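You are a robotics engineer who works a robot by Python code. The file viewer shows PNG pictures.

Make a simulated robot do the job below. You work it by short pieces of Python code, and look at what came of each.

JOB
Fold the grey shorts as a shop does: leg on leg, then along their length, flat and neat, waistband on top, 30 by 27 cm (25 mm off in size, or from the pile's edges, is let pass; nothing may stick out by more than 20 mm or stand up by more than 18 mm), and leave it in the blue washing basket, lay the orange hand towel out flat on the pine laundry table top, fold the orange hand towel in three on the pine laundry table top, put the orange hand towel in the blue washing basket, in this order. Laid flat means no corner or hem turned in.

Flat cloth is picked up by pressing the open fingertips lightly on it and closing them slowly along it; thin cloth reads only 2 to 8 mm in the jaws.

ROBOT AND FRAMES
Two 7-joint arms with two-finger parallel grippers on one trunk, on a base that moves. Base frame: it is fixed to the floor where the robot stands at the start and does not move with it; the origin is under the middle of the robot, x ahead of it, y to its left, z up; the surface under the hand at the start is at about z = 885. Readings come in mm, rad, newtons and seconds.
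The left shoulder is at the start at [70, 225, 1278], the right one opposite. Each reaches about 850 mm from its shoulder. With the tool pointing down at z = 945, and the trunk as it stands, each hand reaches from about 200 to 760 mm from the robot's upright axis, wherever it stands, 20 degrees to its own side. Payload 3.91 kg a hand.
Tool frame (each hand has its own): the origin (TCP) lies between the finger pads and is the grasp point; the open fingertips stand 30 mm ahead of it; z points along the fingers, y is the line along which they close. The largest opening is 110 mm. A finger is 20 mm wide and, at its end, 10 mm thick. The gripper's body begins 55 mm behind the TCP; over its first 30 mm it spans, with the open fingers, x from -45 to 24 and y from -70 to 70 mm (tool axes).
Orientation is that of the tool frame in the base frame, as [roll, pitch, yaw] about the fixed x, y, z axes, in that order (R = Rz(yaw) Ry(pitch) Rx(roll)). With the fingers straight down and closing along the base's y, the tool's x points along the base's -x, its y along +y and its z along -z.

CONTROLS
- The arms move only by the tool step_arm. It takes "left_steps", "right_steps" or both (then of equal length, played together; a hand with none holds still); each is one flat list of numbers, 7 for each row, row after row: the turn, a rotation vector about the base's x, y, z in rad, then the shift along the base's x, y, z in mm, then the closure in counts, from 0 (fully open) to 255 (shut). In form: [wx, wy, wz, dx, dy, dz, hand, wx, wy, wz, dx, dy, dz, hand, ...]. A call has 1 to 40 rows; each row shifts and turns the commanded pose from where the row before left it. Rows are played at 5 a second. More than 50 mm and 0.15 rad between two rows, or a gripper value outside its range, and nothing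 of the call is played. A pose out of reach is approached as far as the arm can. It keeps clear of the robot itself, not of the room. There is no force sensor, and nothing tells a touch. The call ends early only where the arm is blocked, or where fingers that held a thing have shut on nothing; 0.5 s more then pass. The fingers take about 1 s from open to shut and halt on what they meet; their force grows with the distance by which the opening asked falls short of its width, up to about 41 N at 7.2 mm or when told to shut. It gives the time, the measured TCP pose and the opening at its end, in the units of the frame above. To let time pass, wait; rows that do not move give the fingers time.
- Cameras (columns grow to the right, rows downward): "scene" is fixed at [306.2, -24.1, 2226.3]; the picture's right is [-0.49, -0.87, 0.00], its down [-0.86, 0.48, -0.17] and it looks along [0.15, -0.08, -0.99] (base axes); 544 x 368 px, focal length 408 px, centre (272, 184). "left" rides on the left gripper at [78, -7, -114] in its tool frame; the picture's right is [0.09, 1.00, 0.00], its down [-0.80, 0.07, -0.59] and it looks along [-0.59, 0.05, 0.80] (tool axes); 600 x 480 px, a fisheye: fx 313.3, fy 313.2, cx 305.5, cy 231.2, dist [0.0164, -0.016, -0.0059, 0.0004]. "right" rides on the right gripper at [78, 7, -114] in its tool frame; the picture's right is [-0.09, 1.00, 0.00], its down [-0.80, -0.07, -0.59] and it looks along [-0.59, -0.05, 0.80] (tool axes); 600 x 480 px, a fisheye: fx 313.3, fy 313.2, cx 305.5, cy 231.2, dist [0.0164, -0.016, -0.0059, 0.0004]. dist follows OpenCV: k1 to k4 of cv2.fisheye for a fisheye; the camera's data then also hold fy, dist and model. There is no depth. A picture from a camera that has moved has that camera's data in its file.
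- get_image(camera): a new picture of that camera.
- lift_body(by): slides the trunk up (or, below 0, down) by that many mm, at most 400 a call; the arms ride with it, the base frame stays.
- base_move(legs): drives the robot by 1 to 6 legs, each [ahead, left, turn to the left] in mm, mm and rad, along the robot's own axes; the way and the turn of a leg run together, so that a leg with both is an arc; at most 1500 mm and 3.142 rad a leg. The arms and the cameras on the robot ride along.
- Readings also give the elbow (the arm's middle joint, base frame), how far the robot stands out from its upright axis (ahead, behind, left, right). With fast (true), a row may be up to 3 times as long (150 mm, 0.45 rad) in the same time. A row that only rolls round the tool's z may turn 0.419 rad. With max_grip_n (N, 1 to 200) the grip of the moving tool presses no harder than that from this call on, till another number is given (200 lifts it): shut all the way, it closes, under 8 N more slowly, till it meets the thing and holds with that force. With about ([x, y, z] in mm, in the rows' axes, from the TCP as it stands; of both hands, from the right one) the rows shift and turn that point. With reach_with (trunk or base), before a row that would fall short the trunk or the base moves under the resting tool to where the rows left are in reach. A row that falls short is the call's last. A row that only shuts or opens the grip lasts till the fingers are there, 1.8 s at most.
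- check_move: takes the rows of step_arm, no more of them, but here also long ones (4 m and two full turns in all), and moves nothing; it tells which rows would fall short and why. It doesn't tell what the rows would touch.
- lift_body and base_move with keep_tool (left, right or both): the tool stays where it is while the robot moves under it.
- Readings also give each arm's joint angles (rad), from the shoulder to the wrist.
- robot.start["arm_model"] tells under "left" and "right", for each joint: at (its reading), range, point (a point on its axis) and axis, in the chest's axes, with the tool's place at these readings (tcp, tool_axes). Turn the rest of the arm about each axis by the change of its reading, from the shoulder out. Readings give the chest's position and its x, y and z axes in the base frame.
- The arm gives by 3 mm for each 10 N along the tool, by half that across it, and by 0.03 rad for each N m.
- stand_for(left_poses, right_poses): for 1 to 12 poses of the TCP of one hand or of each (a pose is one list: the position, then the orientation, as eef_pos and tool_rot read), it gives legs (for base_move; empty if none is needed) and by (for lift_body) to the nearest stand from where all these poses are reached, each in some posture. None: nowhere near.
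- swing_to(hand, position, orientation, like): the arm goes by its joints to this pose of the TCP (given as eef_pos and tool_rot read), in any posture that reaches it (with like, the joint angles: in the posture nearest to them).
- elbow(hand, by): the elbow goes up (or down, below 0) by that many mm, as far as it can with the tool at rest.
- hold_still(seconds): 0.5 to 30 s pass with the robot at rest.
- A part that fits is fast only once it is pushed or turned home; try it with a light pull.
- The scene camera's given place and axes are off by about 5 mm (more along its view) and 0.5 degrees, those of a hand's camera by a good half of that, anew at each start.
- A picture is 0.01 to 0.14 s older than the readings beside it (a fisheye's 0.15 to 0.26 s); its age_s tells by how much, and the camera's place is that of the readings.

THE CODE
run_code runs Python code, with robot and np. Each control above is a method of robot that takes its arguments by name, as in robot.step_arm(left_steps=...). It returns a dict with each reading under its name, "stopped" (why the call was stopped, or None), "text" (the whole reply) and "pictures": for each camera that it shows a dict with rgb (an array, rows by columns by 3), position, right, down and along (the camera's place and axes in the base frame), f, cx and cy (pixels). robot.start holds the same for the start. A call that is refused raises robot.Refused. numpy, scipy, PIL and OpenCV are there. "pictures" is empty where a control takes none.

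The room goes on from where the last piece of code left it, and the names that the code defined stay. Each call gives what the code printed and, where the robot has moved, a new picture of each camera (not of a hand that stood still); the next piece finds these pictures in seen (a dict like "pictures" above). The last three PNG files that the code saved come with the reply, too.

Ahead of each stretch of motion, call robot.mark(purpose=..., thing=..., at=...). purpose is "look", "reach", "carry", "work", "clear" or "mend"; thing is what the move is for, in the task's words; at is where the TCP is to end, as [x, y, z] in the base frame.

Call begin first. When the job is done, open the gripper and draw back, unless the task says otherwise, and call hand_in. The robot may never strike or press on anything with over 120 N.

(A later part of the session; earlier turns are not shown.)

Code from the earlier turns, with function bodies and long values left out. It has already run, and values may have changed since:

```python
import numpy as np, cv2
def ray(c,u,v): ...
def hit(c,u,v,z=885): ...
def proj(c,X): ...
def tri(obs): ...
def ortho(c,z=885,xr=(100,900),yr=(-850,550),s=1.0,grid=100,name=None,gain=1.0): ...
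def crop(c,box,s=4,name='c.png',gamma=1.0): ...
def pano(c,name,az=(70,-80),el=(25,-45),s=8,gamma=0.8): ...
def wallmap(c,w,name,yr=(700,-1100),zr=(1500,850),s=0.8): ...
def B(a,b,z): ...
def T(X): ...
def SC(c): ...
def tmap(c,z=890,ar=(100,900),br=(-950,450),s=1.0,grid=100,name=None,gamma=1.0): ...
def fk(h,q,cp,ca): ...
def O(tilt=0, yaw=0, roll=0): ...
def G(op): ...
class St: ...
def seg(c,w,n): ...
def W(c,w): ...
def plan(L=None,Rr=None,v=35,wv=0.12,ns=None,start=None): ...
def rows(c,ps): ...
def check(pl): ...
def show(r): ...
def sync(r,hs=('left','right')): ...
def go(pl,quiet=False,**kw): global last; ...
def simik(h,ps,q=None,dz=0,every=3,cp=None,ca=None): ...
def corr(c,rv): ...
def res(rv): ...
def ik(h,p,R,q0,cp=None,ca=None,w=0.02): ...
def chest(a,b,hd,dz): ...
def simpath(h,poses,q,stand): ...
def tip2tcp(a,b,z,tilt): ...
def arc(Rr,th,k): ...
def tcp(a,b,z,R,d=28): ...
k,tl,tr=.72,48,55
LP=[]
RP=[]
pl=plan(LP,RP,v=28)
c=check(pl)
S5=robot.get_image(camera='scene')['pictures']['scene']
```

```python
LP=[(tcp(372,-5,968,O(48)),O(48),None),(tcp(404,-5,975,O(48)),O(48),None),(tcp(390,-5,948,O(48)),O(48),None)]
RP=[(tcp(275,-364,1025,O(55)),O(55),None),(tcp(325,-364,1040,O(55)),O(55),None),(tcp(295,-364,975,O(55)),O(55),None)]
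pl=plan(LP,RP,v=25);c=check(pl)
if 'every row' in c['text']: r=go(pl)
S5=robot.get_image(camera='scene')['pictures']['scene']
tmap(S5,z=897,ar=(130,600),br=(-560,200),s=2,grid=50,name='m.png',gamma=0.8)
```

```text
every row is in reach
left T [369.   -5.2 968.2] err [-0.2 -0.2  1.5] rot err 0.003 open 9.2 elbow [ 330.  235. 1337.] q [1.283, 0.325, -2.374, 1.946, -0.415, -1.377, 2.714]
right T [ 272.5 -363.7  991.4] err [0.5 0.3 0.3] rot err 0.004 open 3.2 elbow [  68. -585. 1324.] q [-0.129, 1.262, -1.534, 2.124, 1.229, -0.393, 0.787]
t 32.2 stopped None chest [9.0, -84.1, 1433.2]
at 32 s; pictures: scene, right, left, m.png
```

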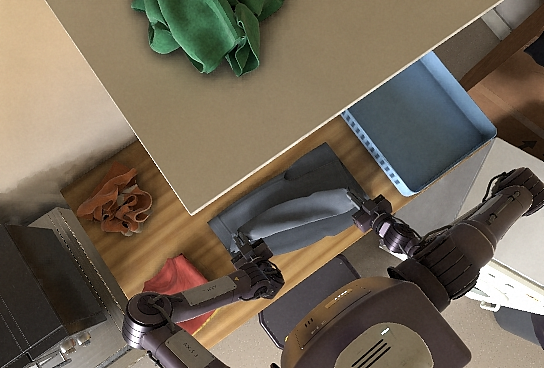

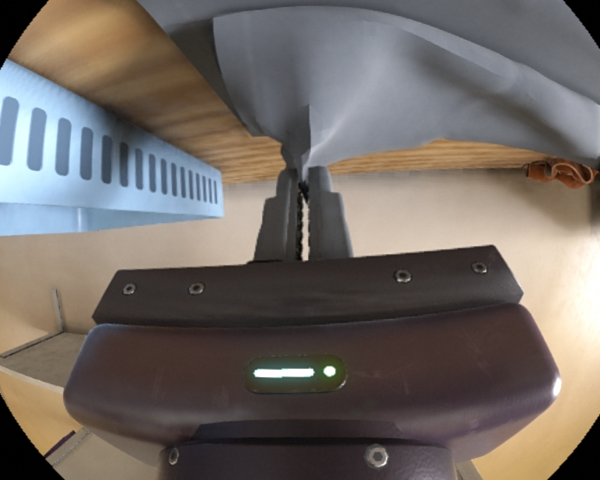

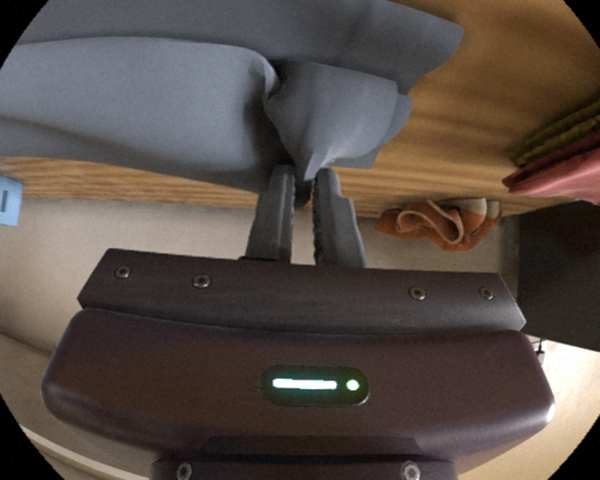

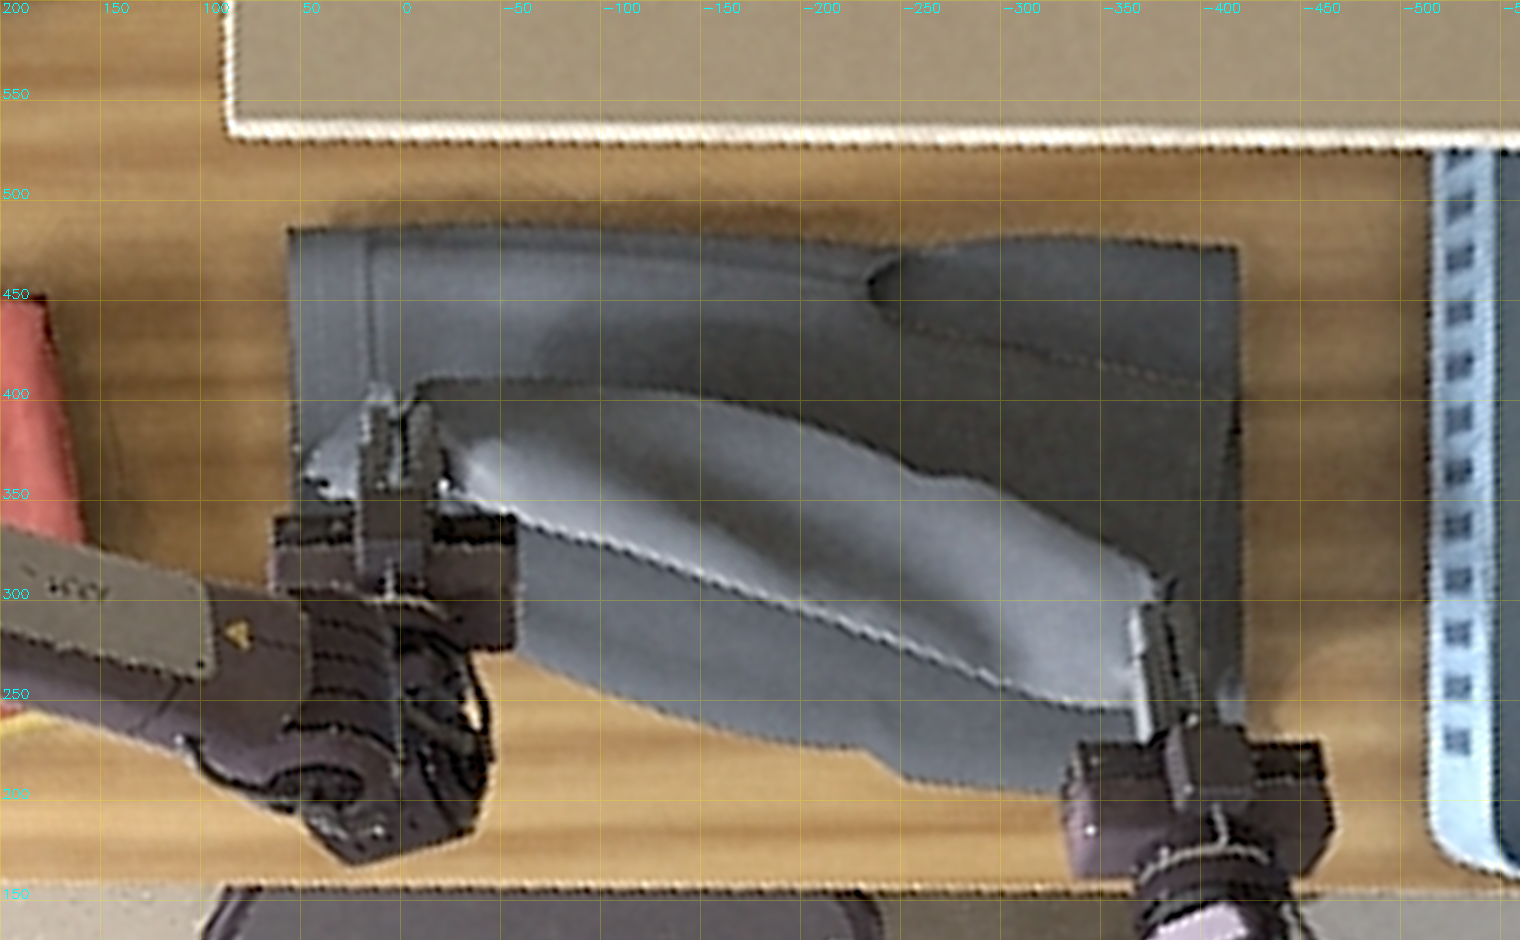

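```python
robot.mark(purpose='mend',thing='grey shorts',at=list(B(280,-364,980)))
def LT(a,z,t=48,b=-5): return (tcp(a,b,z,O(t)),O(t),None)
def RT(a,z,t=55,b=-364): return (tcp(a,b,z,O(t)),O(t),None)
LP=[LT(440,1015),LT(510,1052),LT(545,1035)]
RP=[RT(400,1110),RT(510,1172),RT(548,1148)]
pl=plan(LP,RP,v=30);c=check(pl)
simik('right',pl['right'],every=2);simik('left',pl['left'],every=2)
```

```text
every row is in reach
right 0 tcp [ 290. -364. 1014.] elb [  73. -593. 1341.] j5 [  65. -387. 1142.] j6 [ 134. -364. 1122.] err 0 [-0.09  1.32 -1.51  2.2   1.18 -0.45  0.79]
right 2 tcp [ 325. -364. 1059.] elb [  82. -602. 1376.] j5 [ 101. -393. 1182.] j6 [ 169. -364. 1167.] err 0 [-0.01  1.45 -1.45  2.33  1.07 -0.55  0.83]
right 4 tcp [ 360. -364. 1104.] elb [  86. -607. 1416.] j5 [ 140. -402. 1224.] j6 [ 204. -364. 1212.] err 0 [ 0.09  1.58 -1.36  2.44  0.88 -0.67  0.96]
right 6 tcp [ 399. -364. 1138.] elb [  84. -607. 1447.] j5 [ 189. -413. 1265.] j6 [ 243. -364. 1247.] err 0 [ 0.22  1.67 -1.22  2.47  0.54 -0.77  1.24]
right 8 tcp [ 443. -364. 1163.] elb [  86. -607. 1446.] j5 [ 244. -418. 1302.] j6 [ 287. -364. 1272.] err 0 [ 0.37  1.66 -1.05  2.42  0.1  -0.8   1.56]
right 10 tcp [ 487. -364. 1188.] elb [  99. -606. 1424.] j5 [ 294. -416. 1336.] j6 [ 331. -364. 1297.] err 0 [ 0.5   1.57 -0.92  2.34 -0.28 -0.78  1.78]
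right 12 tcp [ 525. -364. 1164.] elb [ 122. -599. 1383.] j5 [ 328. -416. 1308.] j6 [ 369. -364. 1273.] err 0 [ 0.51  1.41 -0.92  2.18 -0.27 -0.77  1.67]
left 0 tcp [378.  -5. 978.] elb [ 327.  240. 1345.] j5 [ 268.   26. 1165.] j6 [ 236.   -5. 1105.] err 0 [ 1.3   0.35 -2.35  1.95 -0.43 -1.35  2.7 ]
left 2 tcp [ 394.   -5. 1000.] elb [ 322.  259. 1352.] j5 [ 283.   29. 1187.] j6 [ 253.   -5. 1127.] err 0 [ 1.32  0.42 -2.26  1.99 -0.5  -1.32  2.66]
left 4 tcp [ 411.   -5. 1023.] elb [ 314.  277. 1354.] j5 [ 297.   31. 1210.] j6 [ 270.   -5. 1150.] err 0 [ 1.31  0.49 -2.15  2.01 -0.57 -1.3   2.62]
left 6 tcp [ 433.   -5. 1041.] elb [ 309.  288. 1356.] j5 [ 315.   33. 1229.] j6 [ 292.   -5. 1168.] err 0 [ 1.31  0.53 -2.05  2.01 -0.64 -1.26  2.59]
left 8 tcp [ 461.   -5. 1056.] elb [ 308.  292. 1361.] j5 [ 338.   33. 1245.] j6 [ 320.   -5. 1183.] err 0 [ 1.32  0.55 -1.98  1.97 -0.69 -1.19  2.56]
left 10 tcp [ 489.   -5. 1071.] elb [ 309.  293. 1367.] j5 [ 361.   33. 1261.] j6 [ 348.   -5. 1198.] err 0 [ 1.34  0.56 -1.92  1.93 -0.74 -1.12  2.55]
left 12 tcp [ 524.   -5. 1054.] elb [ 318.  280. 1374.] j5 [ 388.   35. 1244.] j6 [ 383.   -5. 1181.] err 0 [ 1.38  0.5  -1.99  1.8  -0.6  -1.03  2.48]
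at 32 s; pictures: scene
```

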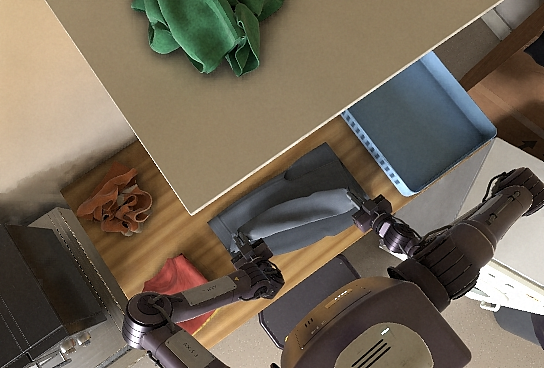

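```python
r=go(pl)
S5=robot.get_image(camera='scene')['pictures']['scene']
tmap(S5,z=893,ar=(130,600),br=(-560,200),s=2,grid=50,name='m.png',gamma=0.8)
```

```text
left T [ 525.    -5.3 1054.8] err [ 0.9 -0.3  1.1] rot err 0.005 open 9.2 elbow [ 311.  292. 1359.] q [1.311, 0.545, -1.911, 1.822, -0.592, -1.072, 2.391]
right T [ 527.  -363.7 1164. ] err [ 2.   0.3 -0.1] rot err 0.004 open 3.2 elbow [ 119. -599. 1387.] q [0.461, 1.426, -0.881, 2.204, -0.246, -0.771, 1.665]
t 35.6 stopped None chest [12.3, -83.8, 1433.5]
at 36 s; pictures: scene, right, left, m.png
```

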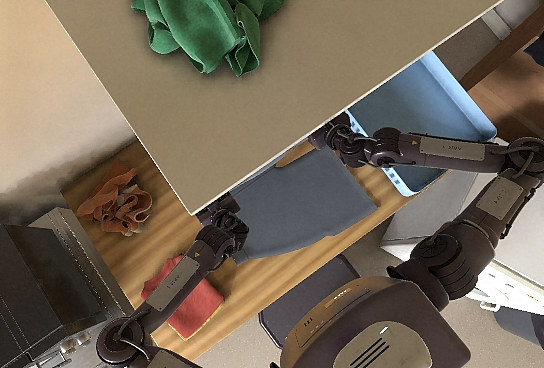

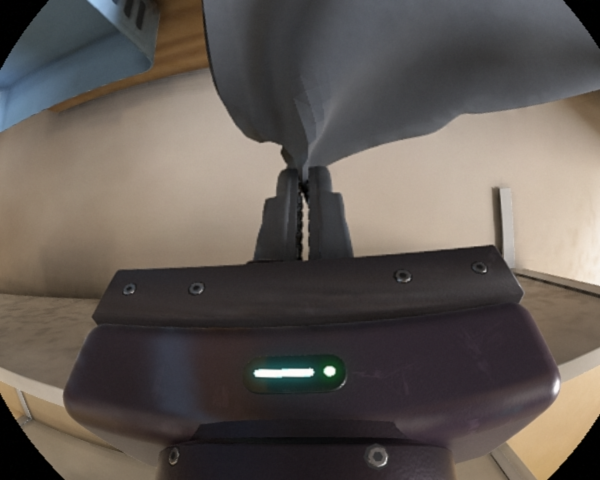

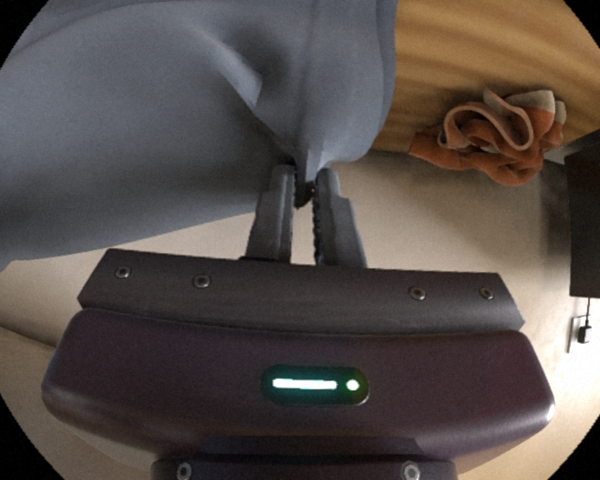

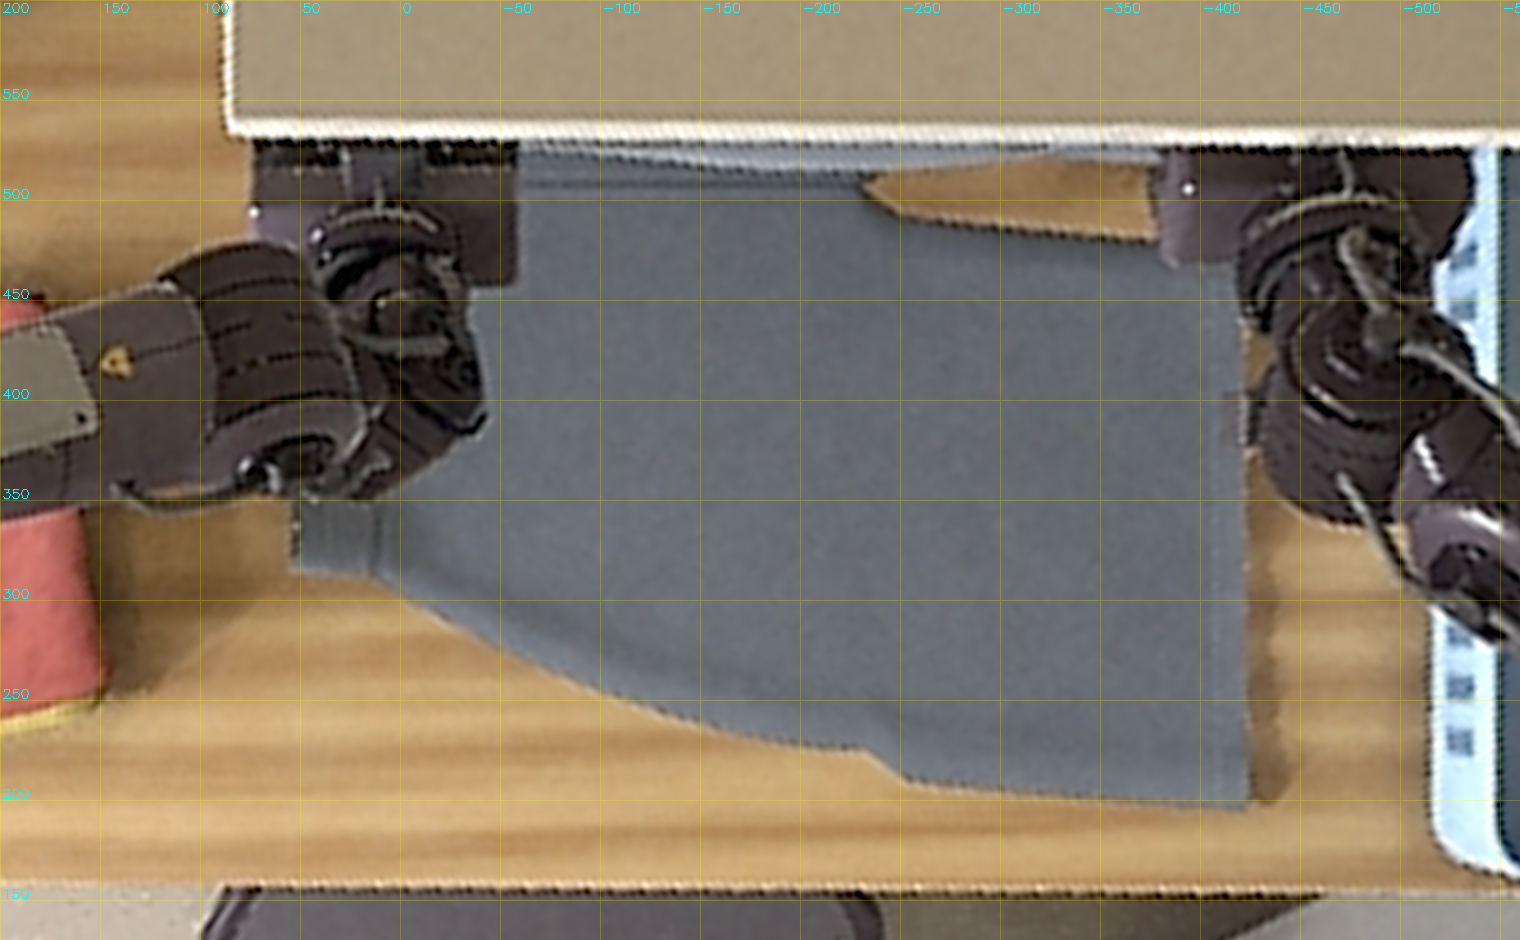

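```python
for tl,tr in [(62,68),(58,62),(52,58),(48,55)]:
    LP=[LT(480,1028,(48+tl)/2),LT(430,995,tl),LT(403,965,tl),LT(392,945,tl)]
    RP=[RT(450,1138,(55+tr)/2),RT(370,1078,tr),RT(322,1015,tr),RT(300,975,tr)]
    pl=plan(LP,RP,v=28);c=check(pl)
    if 'every row' in c['text']: break
print(tl,tr)
robot.mark(purpose='work',thing='grey shorts',at=list(B(275,-364,980)))
r=go(pl)
S5=robot.get_image(camera='scene')['pictures']['scene']
tmap(S5,z=897,ar=(130,600),br=(-560,200),s=2,grid=50,name='m.png',gamma=0.8)
```

```text
every row is in reach
62 68
left T [366.8  -5.3 959.6] err [-0.4 -0.3  1.5] rot err 0.004 open 9.2 elbow [ 339.  174. 1326.] q [1.26, 0.105, -2.581, 1.833, -0.295, -1.618, 2.854]
right T [ 275.  -363.7  986.1] err [1.  0.3 0.6] rot err 0.004 open 3.2 elbow [  29. -565. 1287.] q [-0.377, 1.093, -1.281, 1.946, 1.319, -0.131, 0.738]
t 39.8 stopped None chest [8.7, -84.1, 1433.1]
at 40 s; pictures: scene, right, left, m.png
```

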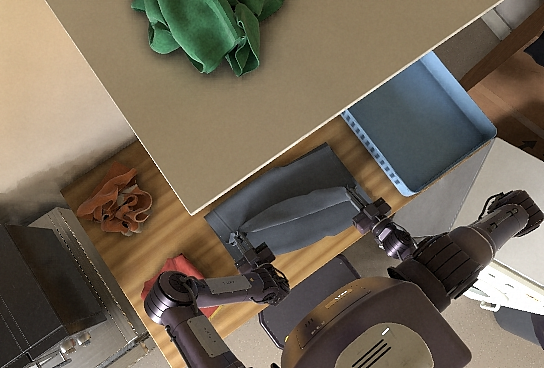

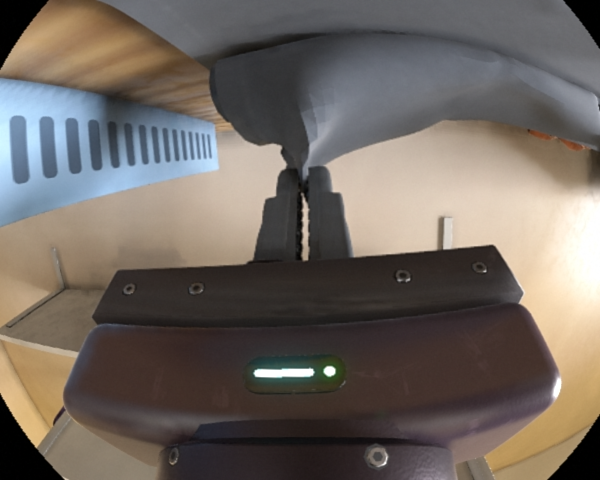

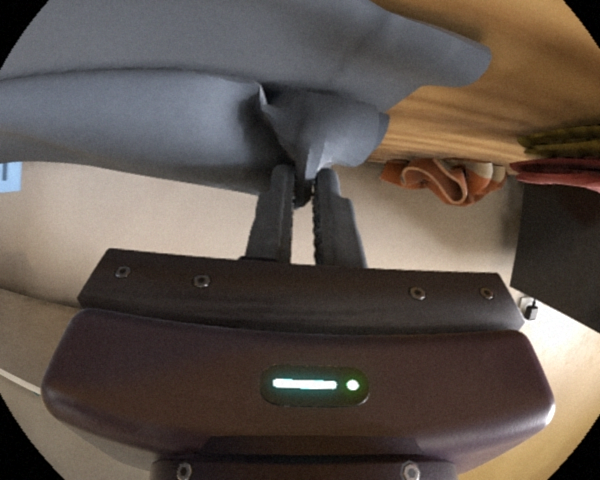

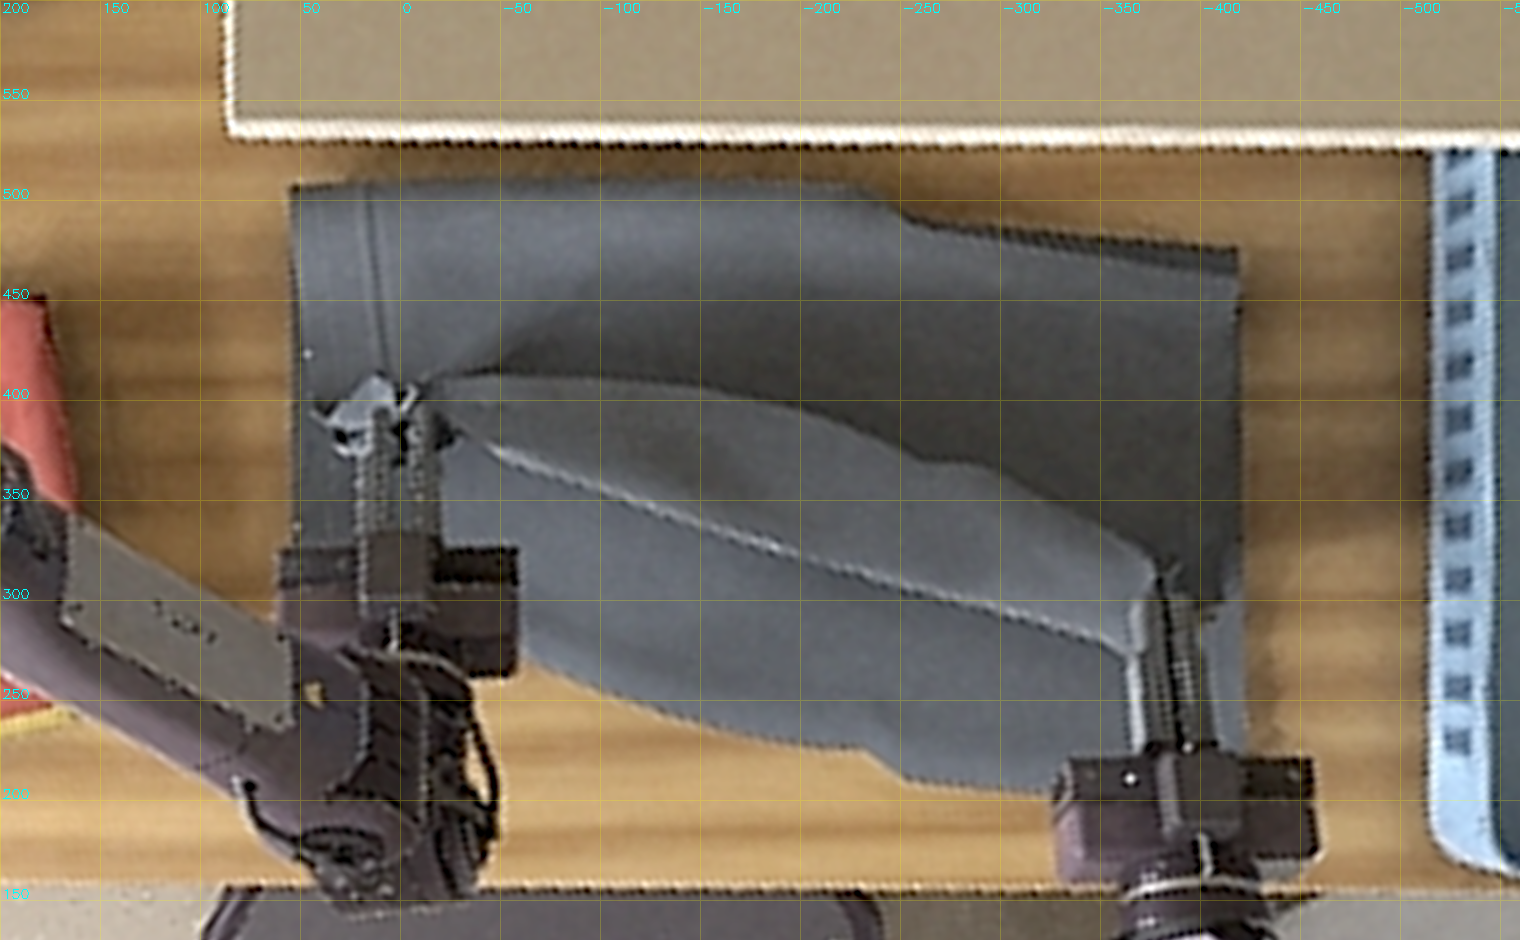

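```python
LP=[(None,None,40),((305,-5,985),O(55),60),((300,-5,1030),O(40),60)]
RP=[(None,None,40),((205,-364,1005),O(58),60),((215,-380,1040),O(45),60)]
pl=plan(LP,RP,v=30,ns=[2,0,0]);c=check(pl)
robot.mark(purpose='clear',thing='grey shorts',at=list(B(215,-380,1040)))
if 'every row' in c['text']: r=go(pl)
S5=robot.get_image(camera='scene')['pictures']['scene']
tmap(S5,z=897,ar=(130,600),br=(-560,200),s=2,grid=50,name='m.png',gamma=0.8)
```

```text
every row is in reach
left T [ 299.8   -5.4 1031.3] err [-0.2 -0.4  1.3] rot err 0.008 open 60.4 elbow [ 257.  320. 1292.] q [0.993, 0.661, -1.995, 2.262, -0.438, -1.532, 2.313]
right T [ 215.2 -379.5 1040.3] err [0.2 0.5 0.3] rot err 0.005 open 60.4 elbow [  64. -604. 1400.] q [-0.705, 1.506, -1.121, 2.398, 1.218, -0.4, 0.761]
t 43.1 stopped None chest [8.3, -84.2, 1433.9]
at 43 s; pictures: scene, right, left, m.png
```

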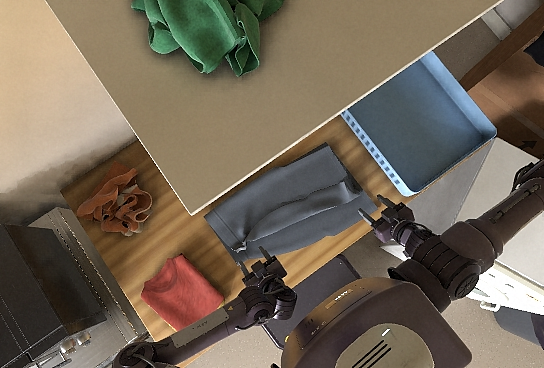

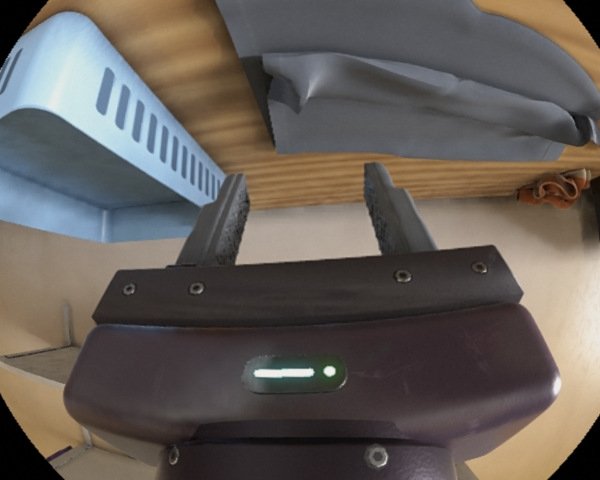

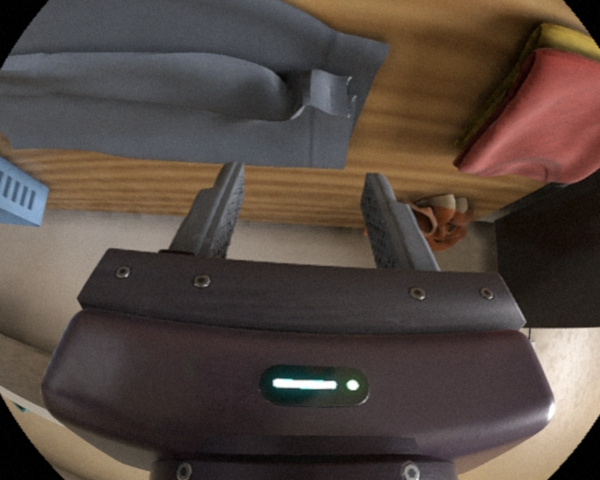

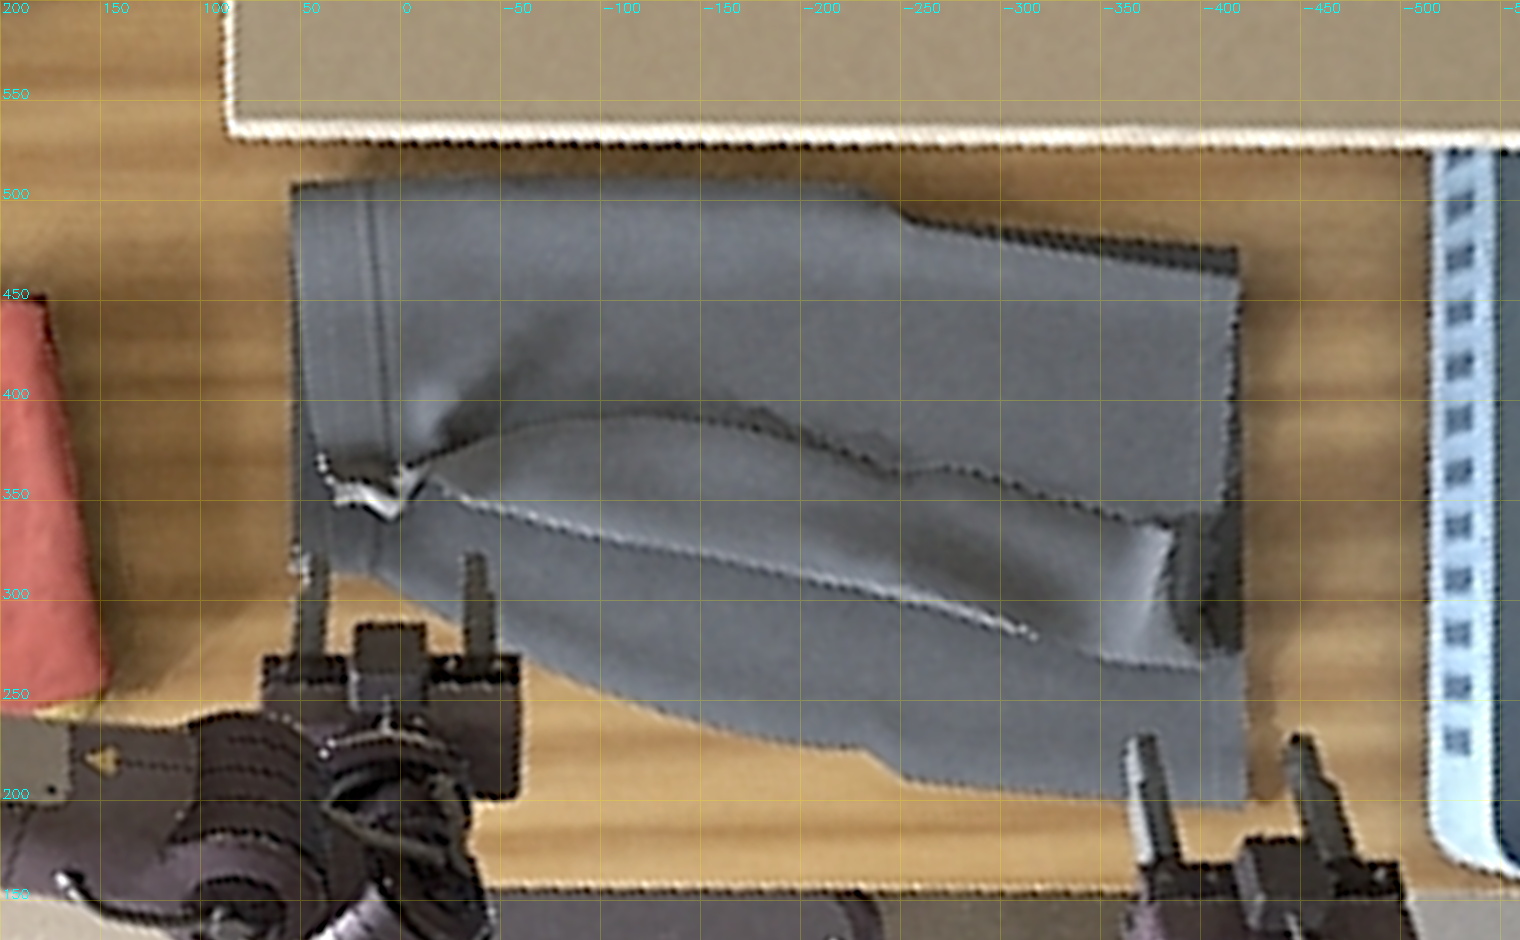

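```python
L5=robot.get_image(camera='left')['pictures']['left'];R5=robot.get_image(camera='right')['pictures']['right']
crop(L5,(0,0,420,200),4,'c1.png',0.65);crop(R5,(200,0,600,200),4,'c2.png',0.65)
print(T(L5['position']),T(R5['position']))
```

```text
[ 166.46701448  -13.2553042  1067.4       ] [  79.16971103 -371.89901433 1065.1       ]
at 43 s; pictures: c1.png, c2.png
```

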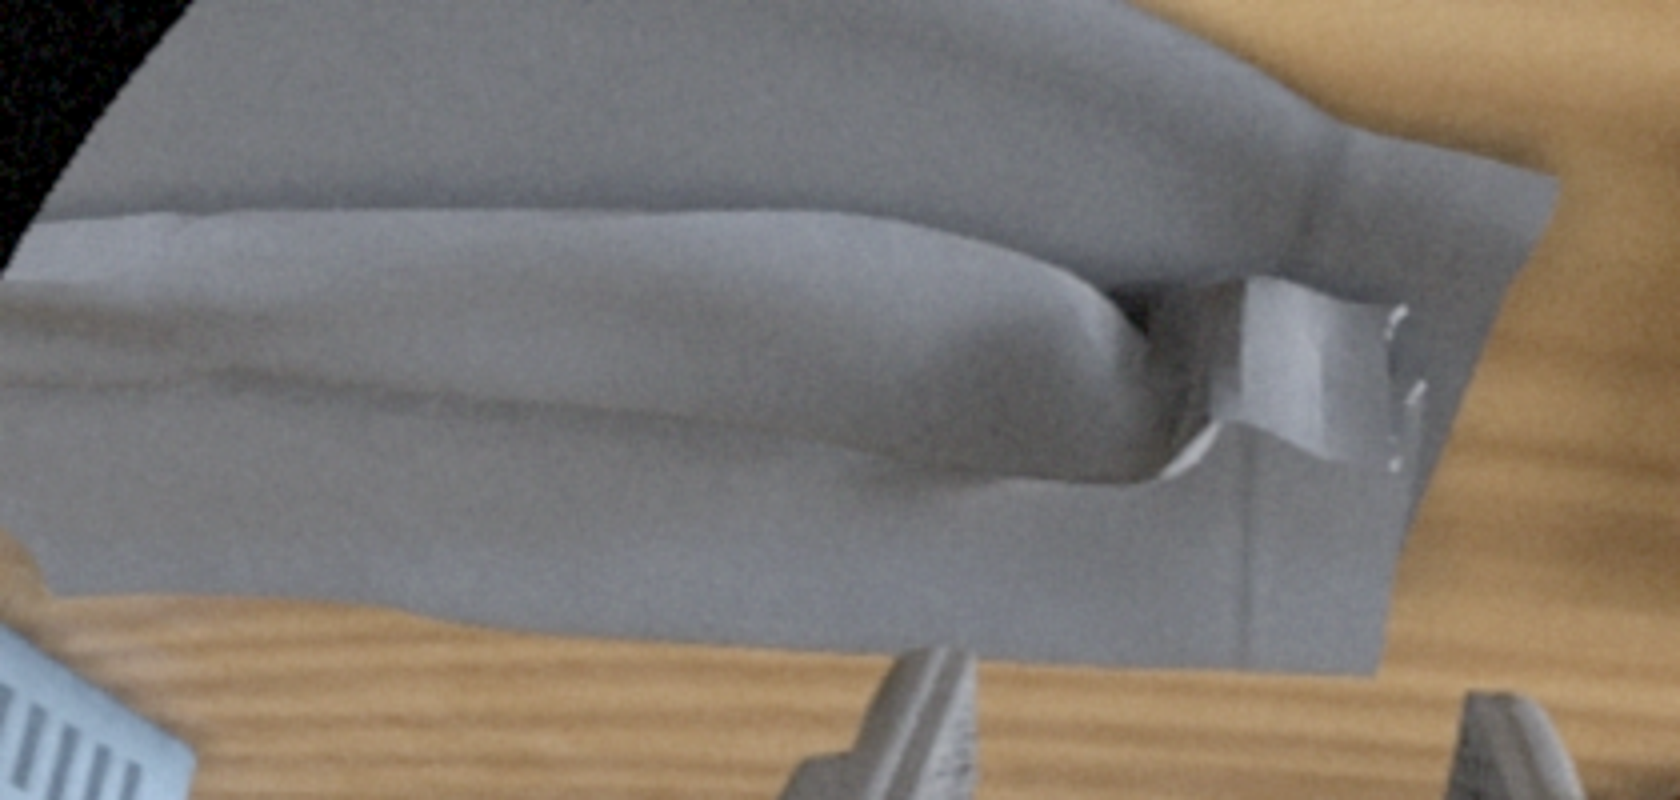

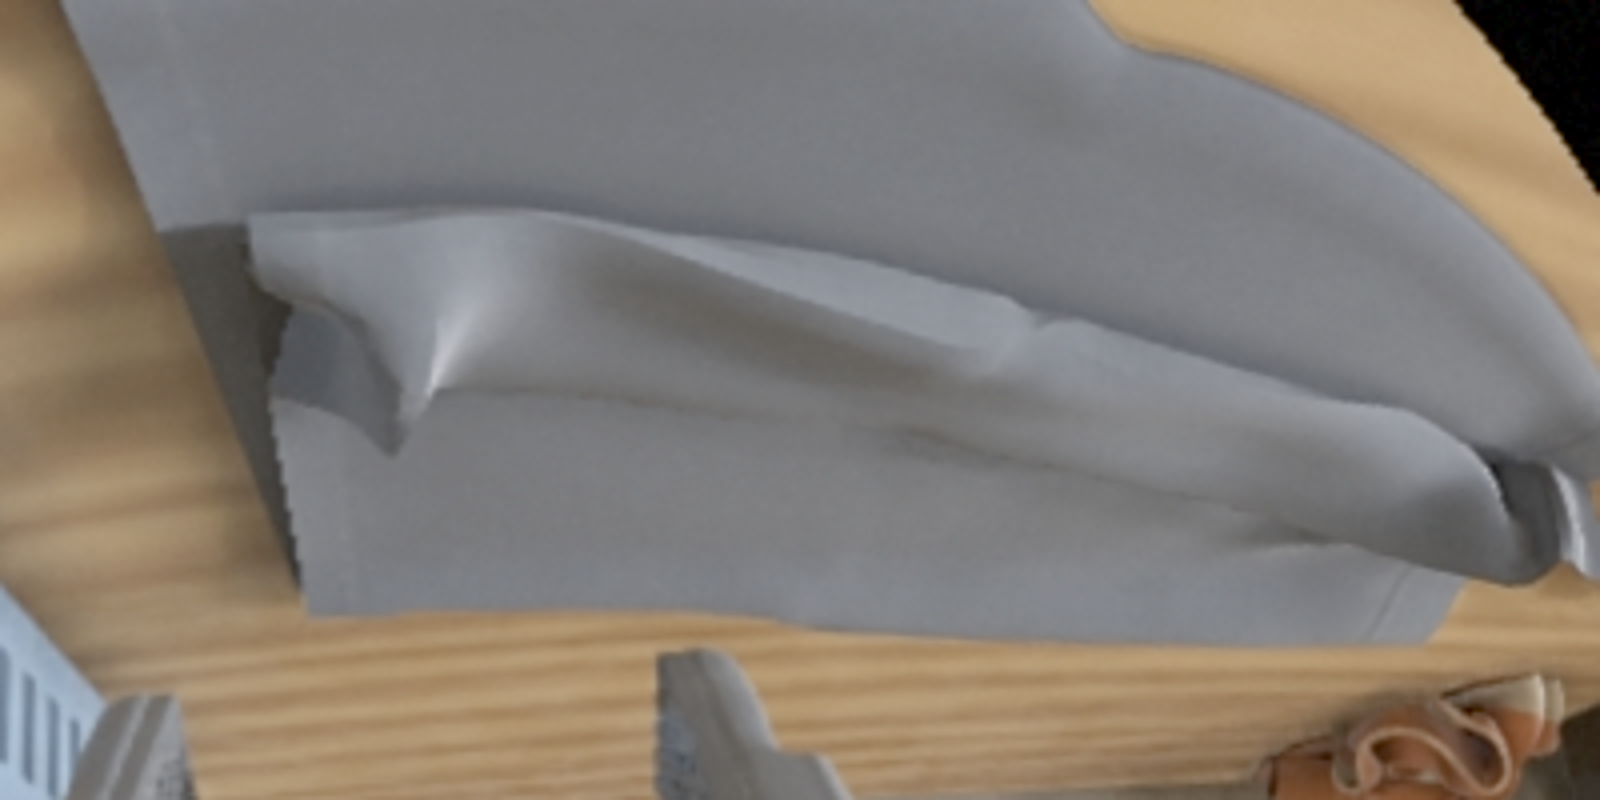

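```python
print(T(tri([(R5,310,97.5),(SC(S5),*[float(x) for x in proj(SC(S5),B(335,-372,897))])])[0]))
Ob=O(-12)
def TP(a,b,z,R): return tcp(a,b,z,R,30)
LP=[(TP(400,-45,985,O(10)),O(10),110),(TP(428,-48,935,Ob),Ob,110),(TP(425,-48,903,Ob),Ob,110),(TP(225,-48,903,Ob),Ob,110),(TP(225,-48,950,Ob),Ob,110)]
RP=[(TP(360,-335,985,O(10)),O(10),110),(TP(403,-327,935,Ob),Ob,110),(TP(400,-327,903,Ob),Ob,110),(TP(172,-327,903,Ob),Ob,110),(TP(172,-327,950,Ob),Ob,110)]
pl=plan(LP,RP,v=[35,30,16,18,25]);print(len(pl['left']));c=check(pl)
```

```text
[ 335.1107206  -372.51780201  899.72915002]
28
left hand would fall short: row 9, 10 (row 9: the arm would meet the robot's body; short by 8.0 mm and 0.052 rad; another posture of the arm reaches the last pose; with reach_with the robot looks for a place from which the rows are in reach)
at 43 s; pictures: scene
```

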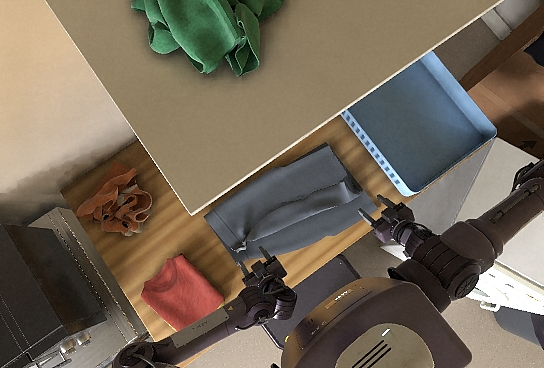

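```python
Ol=O(-5,-14);Or_=O(-10,-10)
LP=[(TP(400,-45,985,O(15,-10)),O(15,-10),110),(TP(435,-48,935,Ol),Ol,110),(TP(432,-48,903,Ol),Ol,110),(TP(235,-46,903,Ol),Ol,110),(TP(235,-46,950,Ol),Ol,110)]
RP=[(TP(360,-335,985,O(10)),O(10),110),(TP(400,-327,935,Or_),Or_,110),(TP(397,-327,903,Or_),Or_,110),(TP(178,-327,903,Or_),Or_,110),(TP(178,-327,950,Or_),Or_,110)]
pl=plan(LP,RP,v=[35,30,16,18,25]);print(len(pl['left']));c=check(pl)
if 'every row' in c['text']:
    robot.mark(purpose='mend',thing='grey shorts',at=list(B(178,-327,980)))
    r=go(pl)
    S5=robot.get_image(camera='scene')['pictures']['scene']
    tmap(S5,z=897,ar=(130,600),br=(-560,200),s=2,grid=50,name='m.png',gamma=0.8)
```

```text
28
every row is in reach
left T [237.9 -47.6 980.7] err [ 0.4 -1.   0.8] rot err 0.008 open 110.0 elbow [ -27.  172. 1146.] q [-0.34, 0.14, -0.639, 2.046, -0.311, -1.782, 0.686]
right T [ 184.3 -327.1  980.2] err [1.2 0.8 0.7] rot err 0.006 open 110.0 elbow [ 137. -587. 1350.] q [0.541, 1.299, -1.381, 2.279, -1.154, -0.55, 2.595]
t 50.4 stopped None chest [8.1, -84.3, 1433.0]
at 50 s; pictures: scene, right, left, m.png
```

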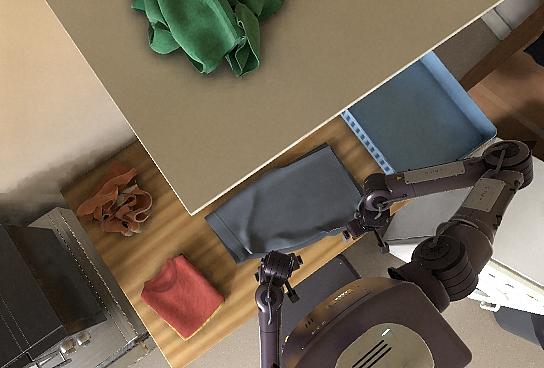

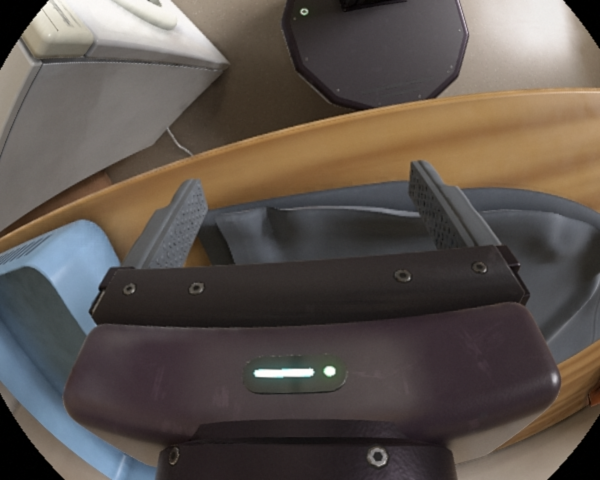

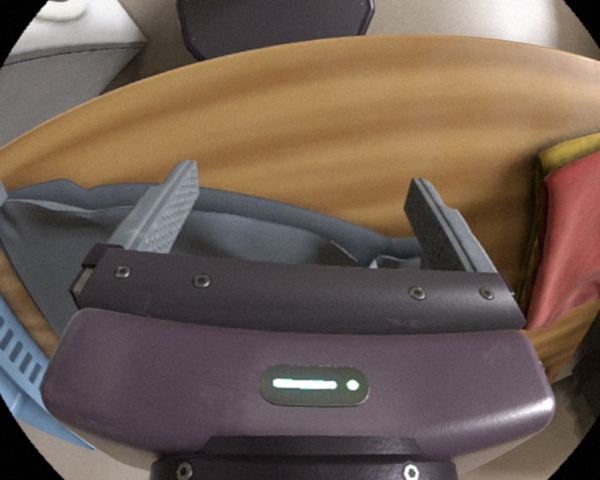

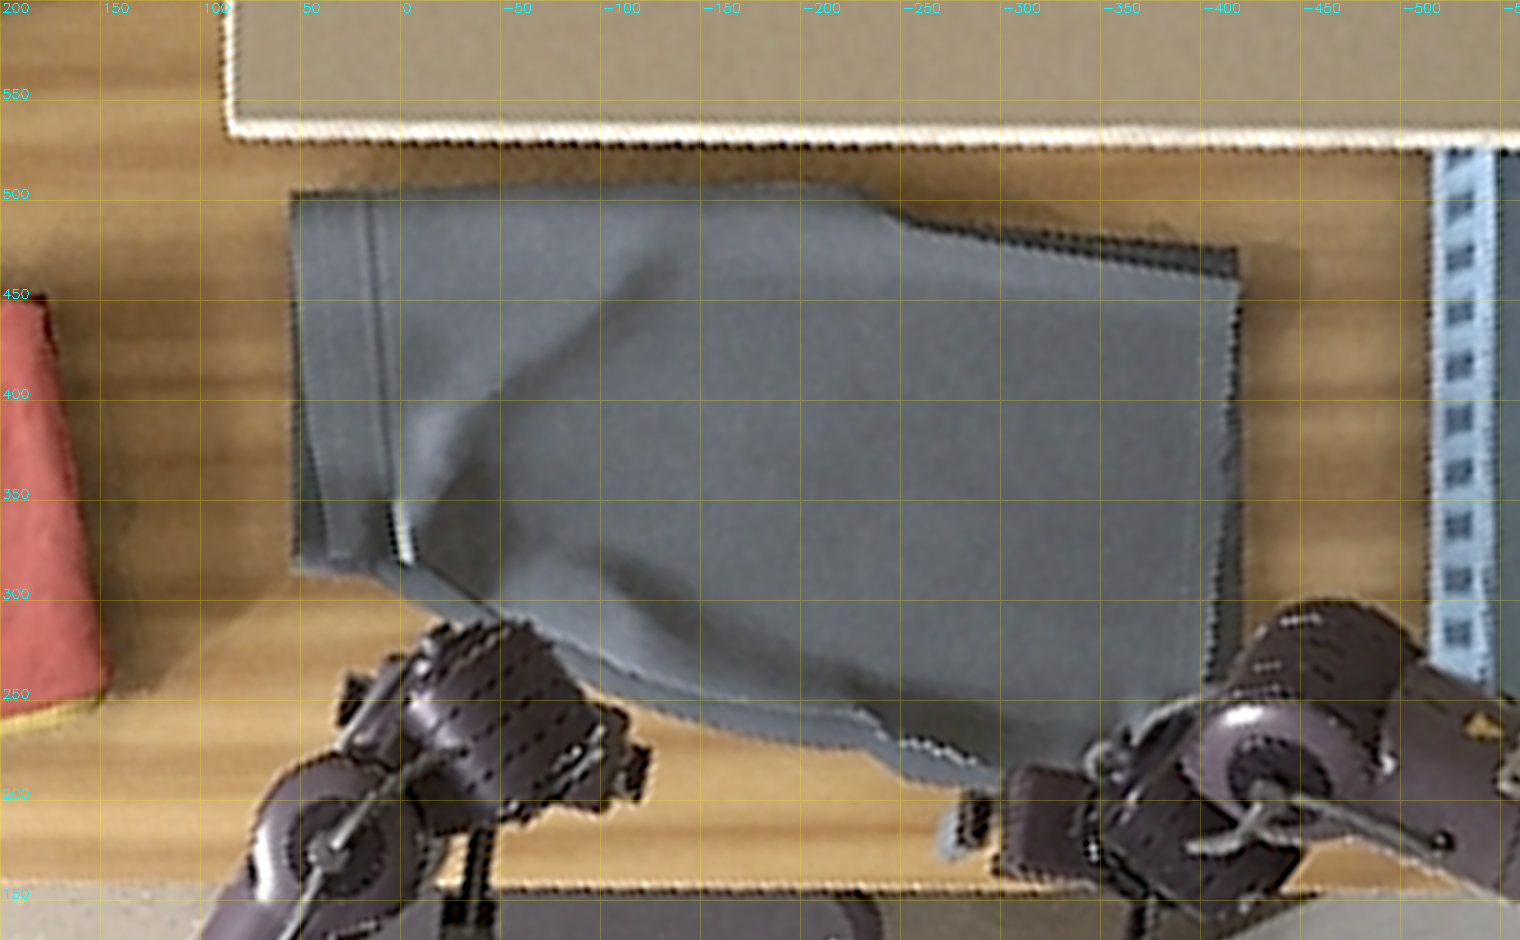

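```python
L6=seen['left'];R6=seen['right']
crop(L6,(0,130,480,290),3,'c1.png',0.65);crop(R6,(170,150,600,330),3,'c2.png',0.65)
for uv in [(229,65),(167,128)]: print('washer',T(hit(R6,*uv,0)).round())
print('washer L',T(hit(L6,147,41,0)).round(), T(tri([(L6,147,41),(R6,229,65)])[0]).round())
print('washer top', T(hit(R6,42,63,850)).round(),T(hit(R6,32,62,850)).round())
for z in (150,250,350):
    print(z,[T(hit(R6,*uv,z)).round()[:2].tolist() for uv in [(282,30),(298,72),(332,101),(365,109),(432,98),(458,74),(468,35)]])
print(T(tri([(L6,196,60),(R6,332,101)])[0]).round(),tri([(L6,196,60),(R6,332,101)])[1])
```

```text
washer [ -23. -558.    0.]
washer [ 115. -857.    0.]
washer L [ -33. -562.    0.] [ -25. -552.   23.]
washer top [  -1. -558.  850.] [ -12. -574.  850.]
150 [[-58.0, -345.0], [79.0, -334.0], [189.0, -259.0], [234.0, -167.0], [239.0, 51.0], [174.0, 155.0], [50.0, 221.0]]
250 [[-39.0, -342.0], [84.0, -331.0], [183.0, -264.0], [223.0, -182.0], [227.0, 13.0], [169.0, 107.0], [58.0, 165.0]]
350 [[-19.0, -338.0], [90.0, -329.0], [176.0, -269.0], [212.0, -197.0], [216.0, -25.0], [165.0, 58.0], [66.0, 110.0]]
[ 148. -265.  428.] [25.3, 25.3]
at 50 s; pictures: c1.png, c2.png
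```

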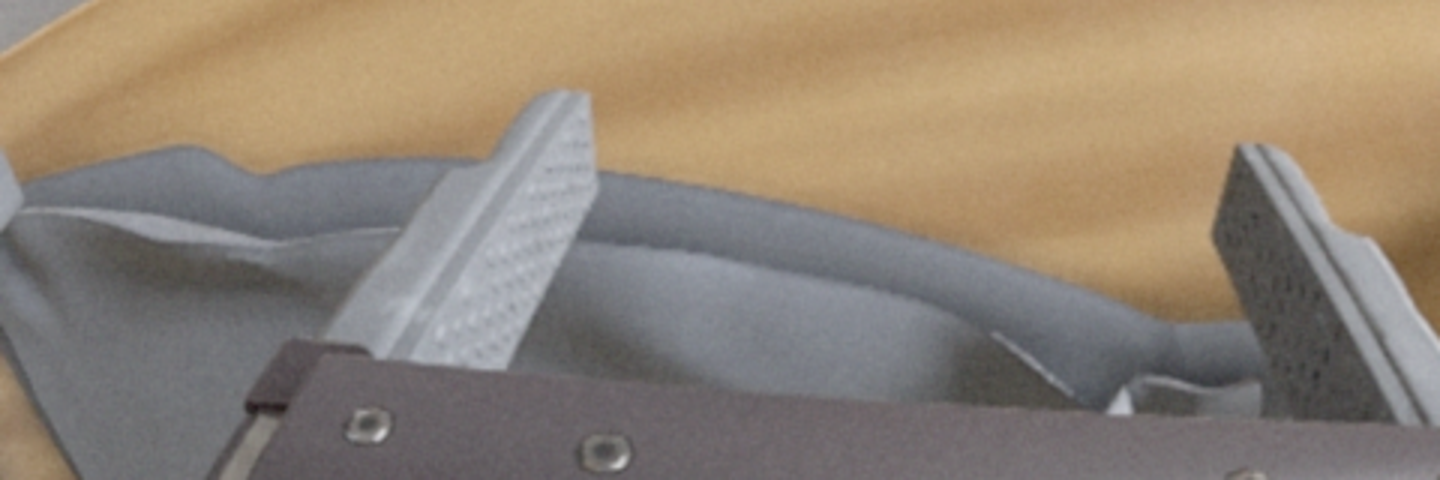

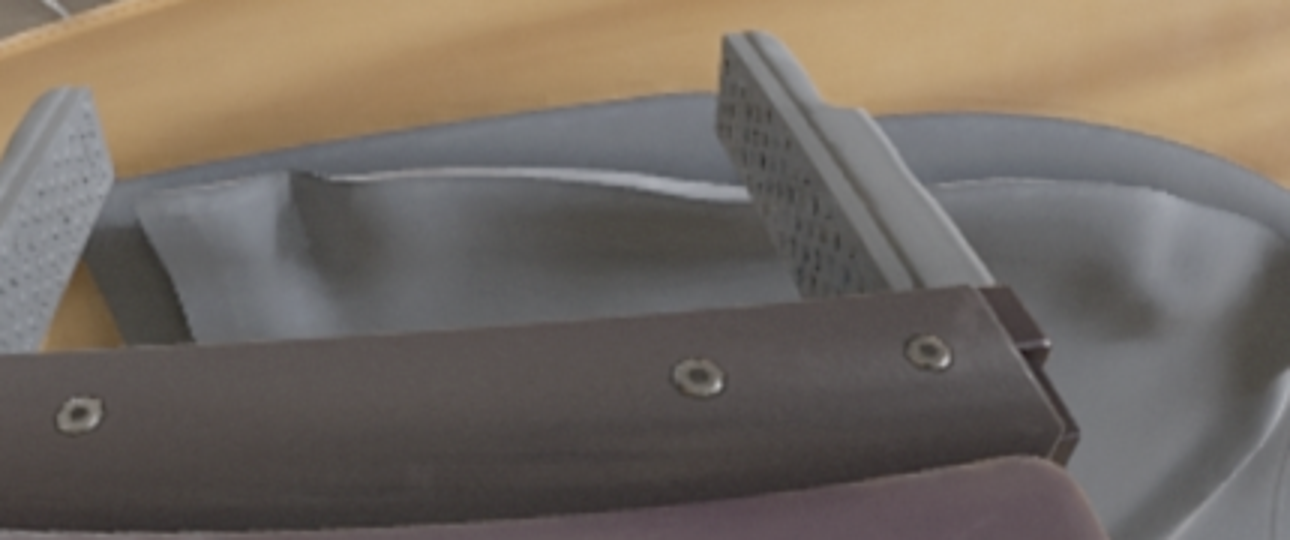

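```python
def sp(S,a,b,z=897): return (SC(S),*[float(x) for x in proj(SC(S),B(a,b,z))])
X,e=tri([(L6,88,211.7),(R6,415,215),sp(S5,243,-230)]);print('notch top',T(X).round(),e)
X,e=tri([(L6,87,188.5),sp(S5,225,-231,891)]);print('notch low',T(X).round(),e)
X,e=tri([(L6,375,258),sp(S5,320,-4)]);print('waist pleat',T(X).round(),e)
for uv in [(50,203),(20,199),(200,211),(260,216),(300,227)]:
    print(uv,[T(hit(L6,*uv,z)).round()[:2].tolist() for z in (895,905,915,925)])
for uv in [(217,217),(268,207),(330,207),(380,209),(500,211)]:
    print(uv,[T(hit(R6,*uv,z)).round()[:2].tolist() for z in (895,905,915,925)])
```

```text
notch top [ 245. -243.  884.] [5.7, 9.0, 11.9]
notch low [ 225. -231.  893.] [0.2, 0.2]
waist pleat [320.  -5. 907.] [0.3, 0.3]
(50, 203) [[227.0, -284.0], [224.0, -272.0], [221.0, -260.0], [218.0, -248.0]]
(20, 199) [[213.0, -329.0], [210.0, -315.0], [208.0, -301.0], [206.0, -287.0]]
(200, 211) [[264.0, -133.0], [259.0, -128.0], [254.0, -123.0], [250.0, -119.0]]
(260, 216) [[276.0, -87.0], [270.0, -85.0], [265.0, -83.0], [260.0, -80.0]]
(300, 227) [[290.0, -59.0], [284.0, -58.0], [278.0, -57.0], [272.0, -56.0]]
(217, 217) [[202.0, -401.0], [198.0, -397.0], [195.0, -393.0], [191.0, -388.0]]
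(268, 207) [[204.0, -361.0], [200.0, -359.0], [197.0, -356.0], [193.0, -354.0]]
(330, 207) [[215.0, -317.0], [211.0, -317.0], [207.0, -317.0], [203.0, -316.0]]
(380, 209) [[225.0, -282.0], [221.0, -283.0], [216.0, -284.0], [212.0, -286.0]]
(500, 211) [[251.0, -180.0], [245.0, -186.0], [239.0, -192.0], [234.0, -198.0]]
at 50 s; pictures: none, as the robot has not moved
```

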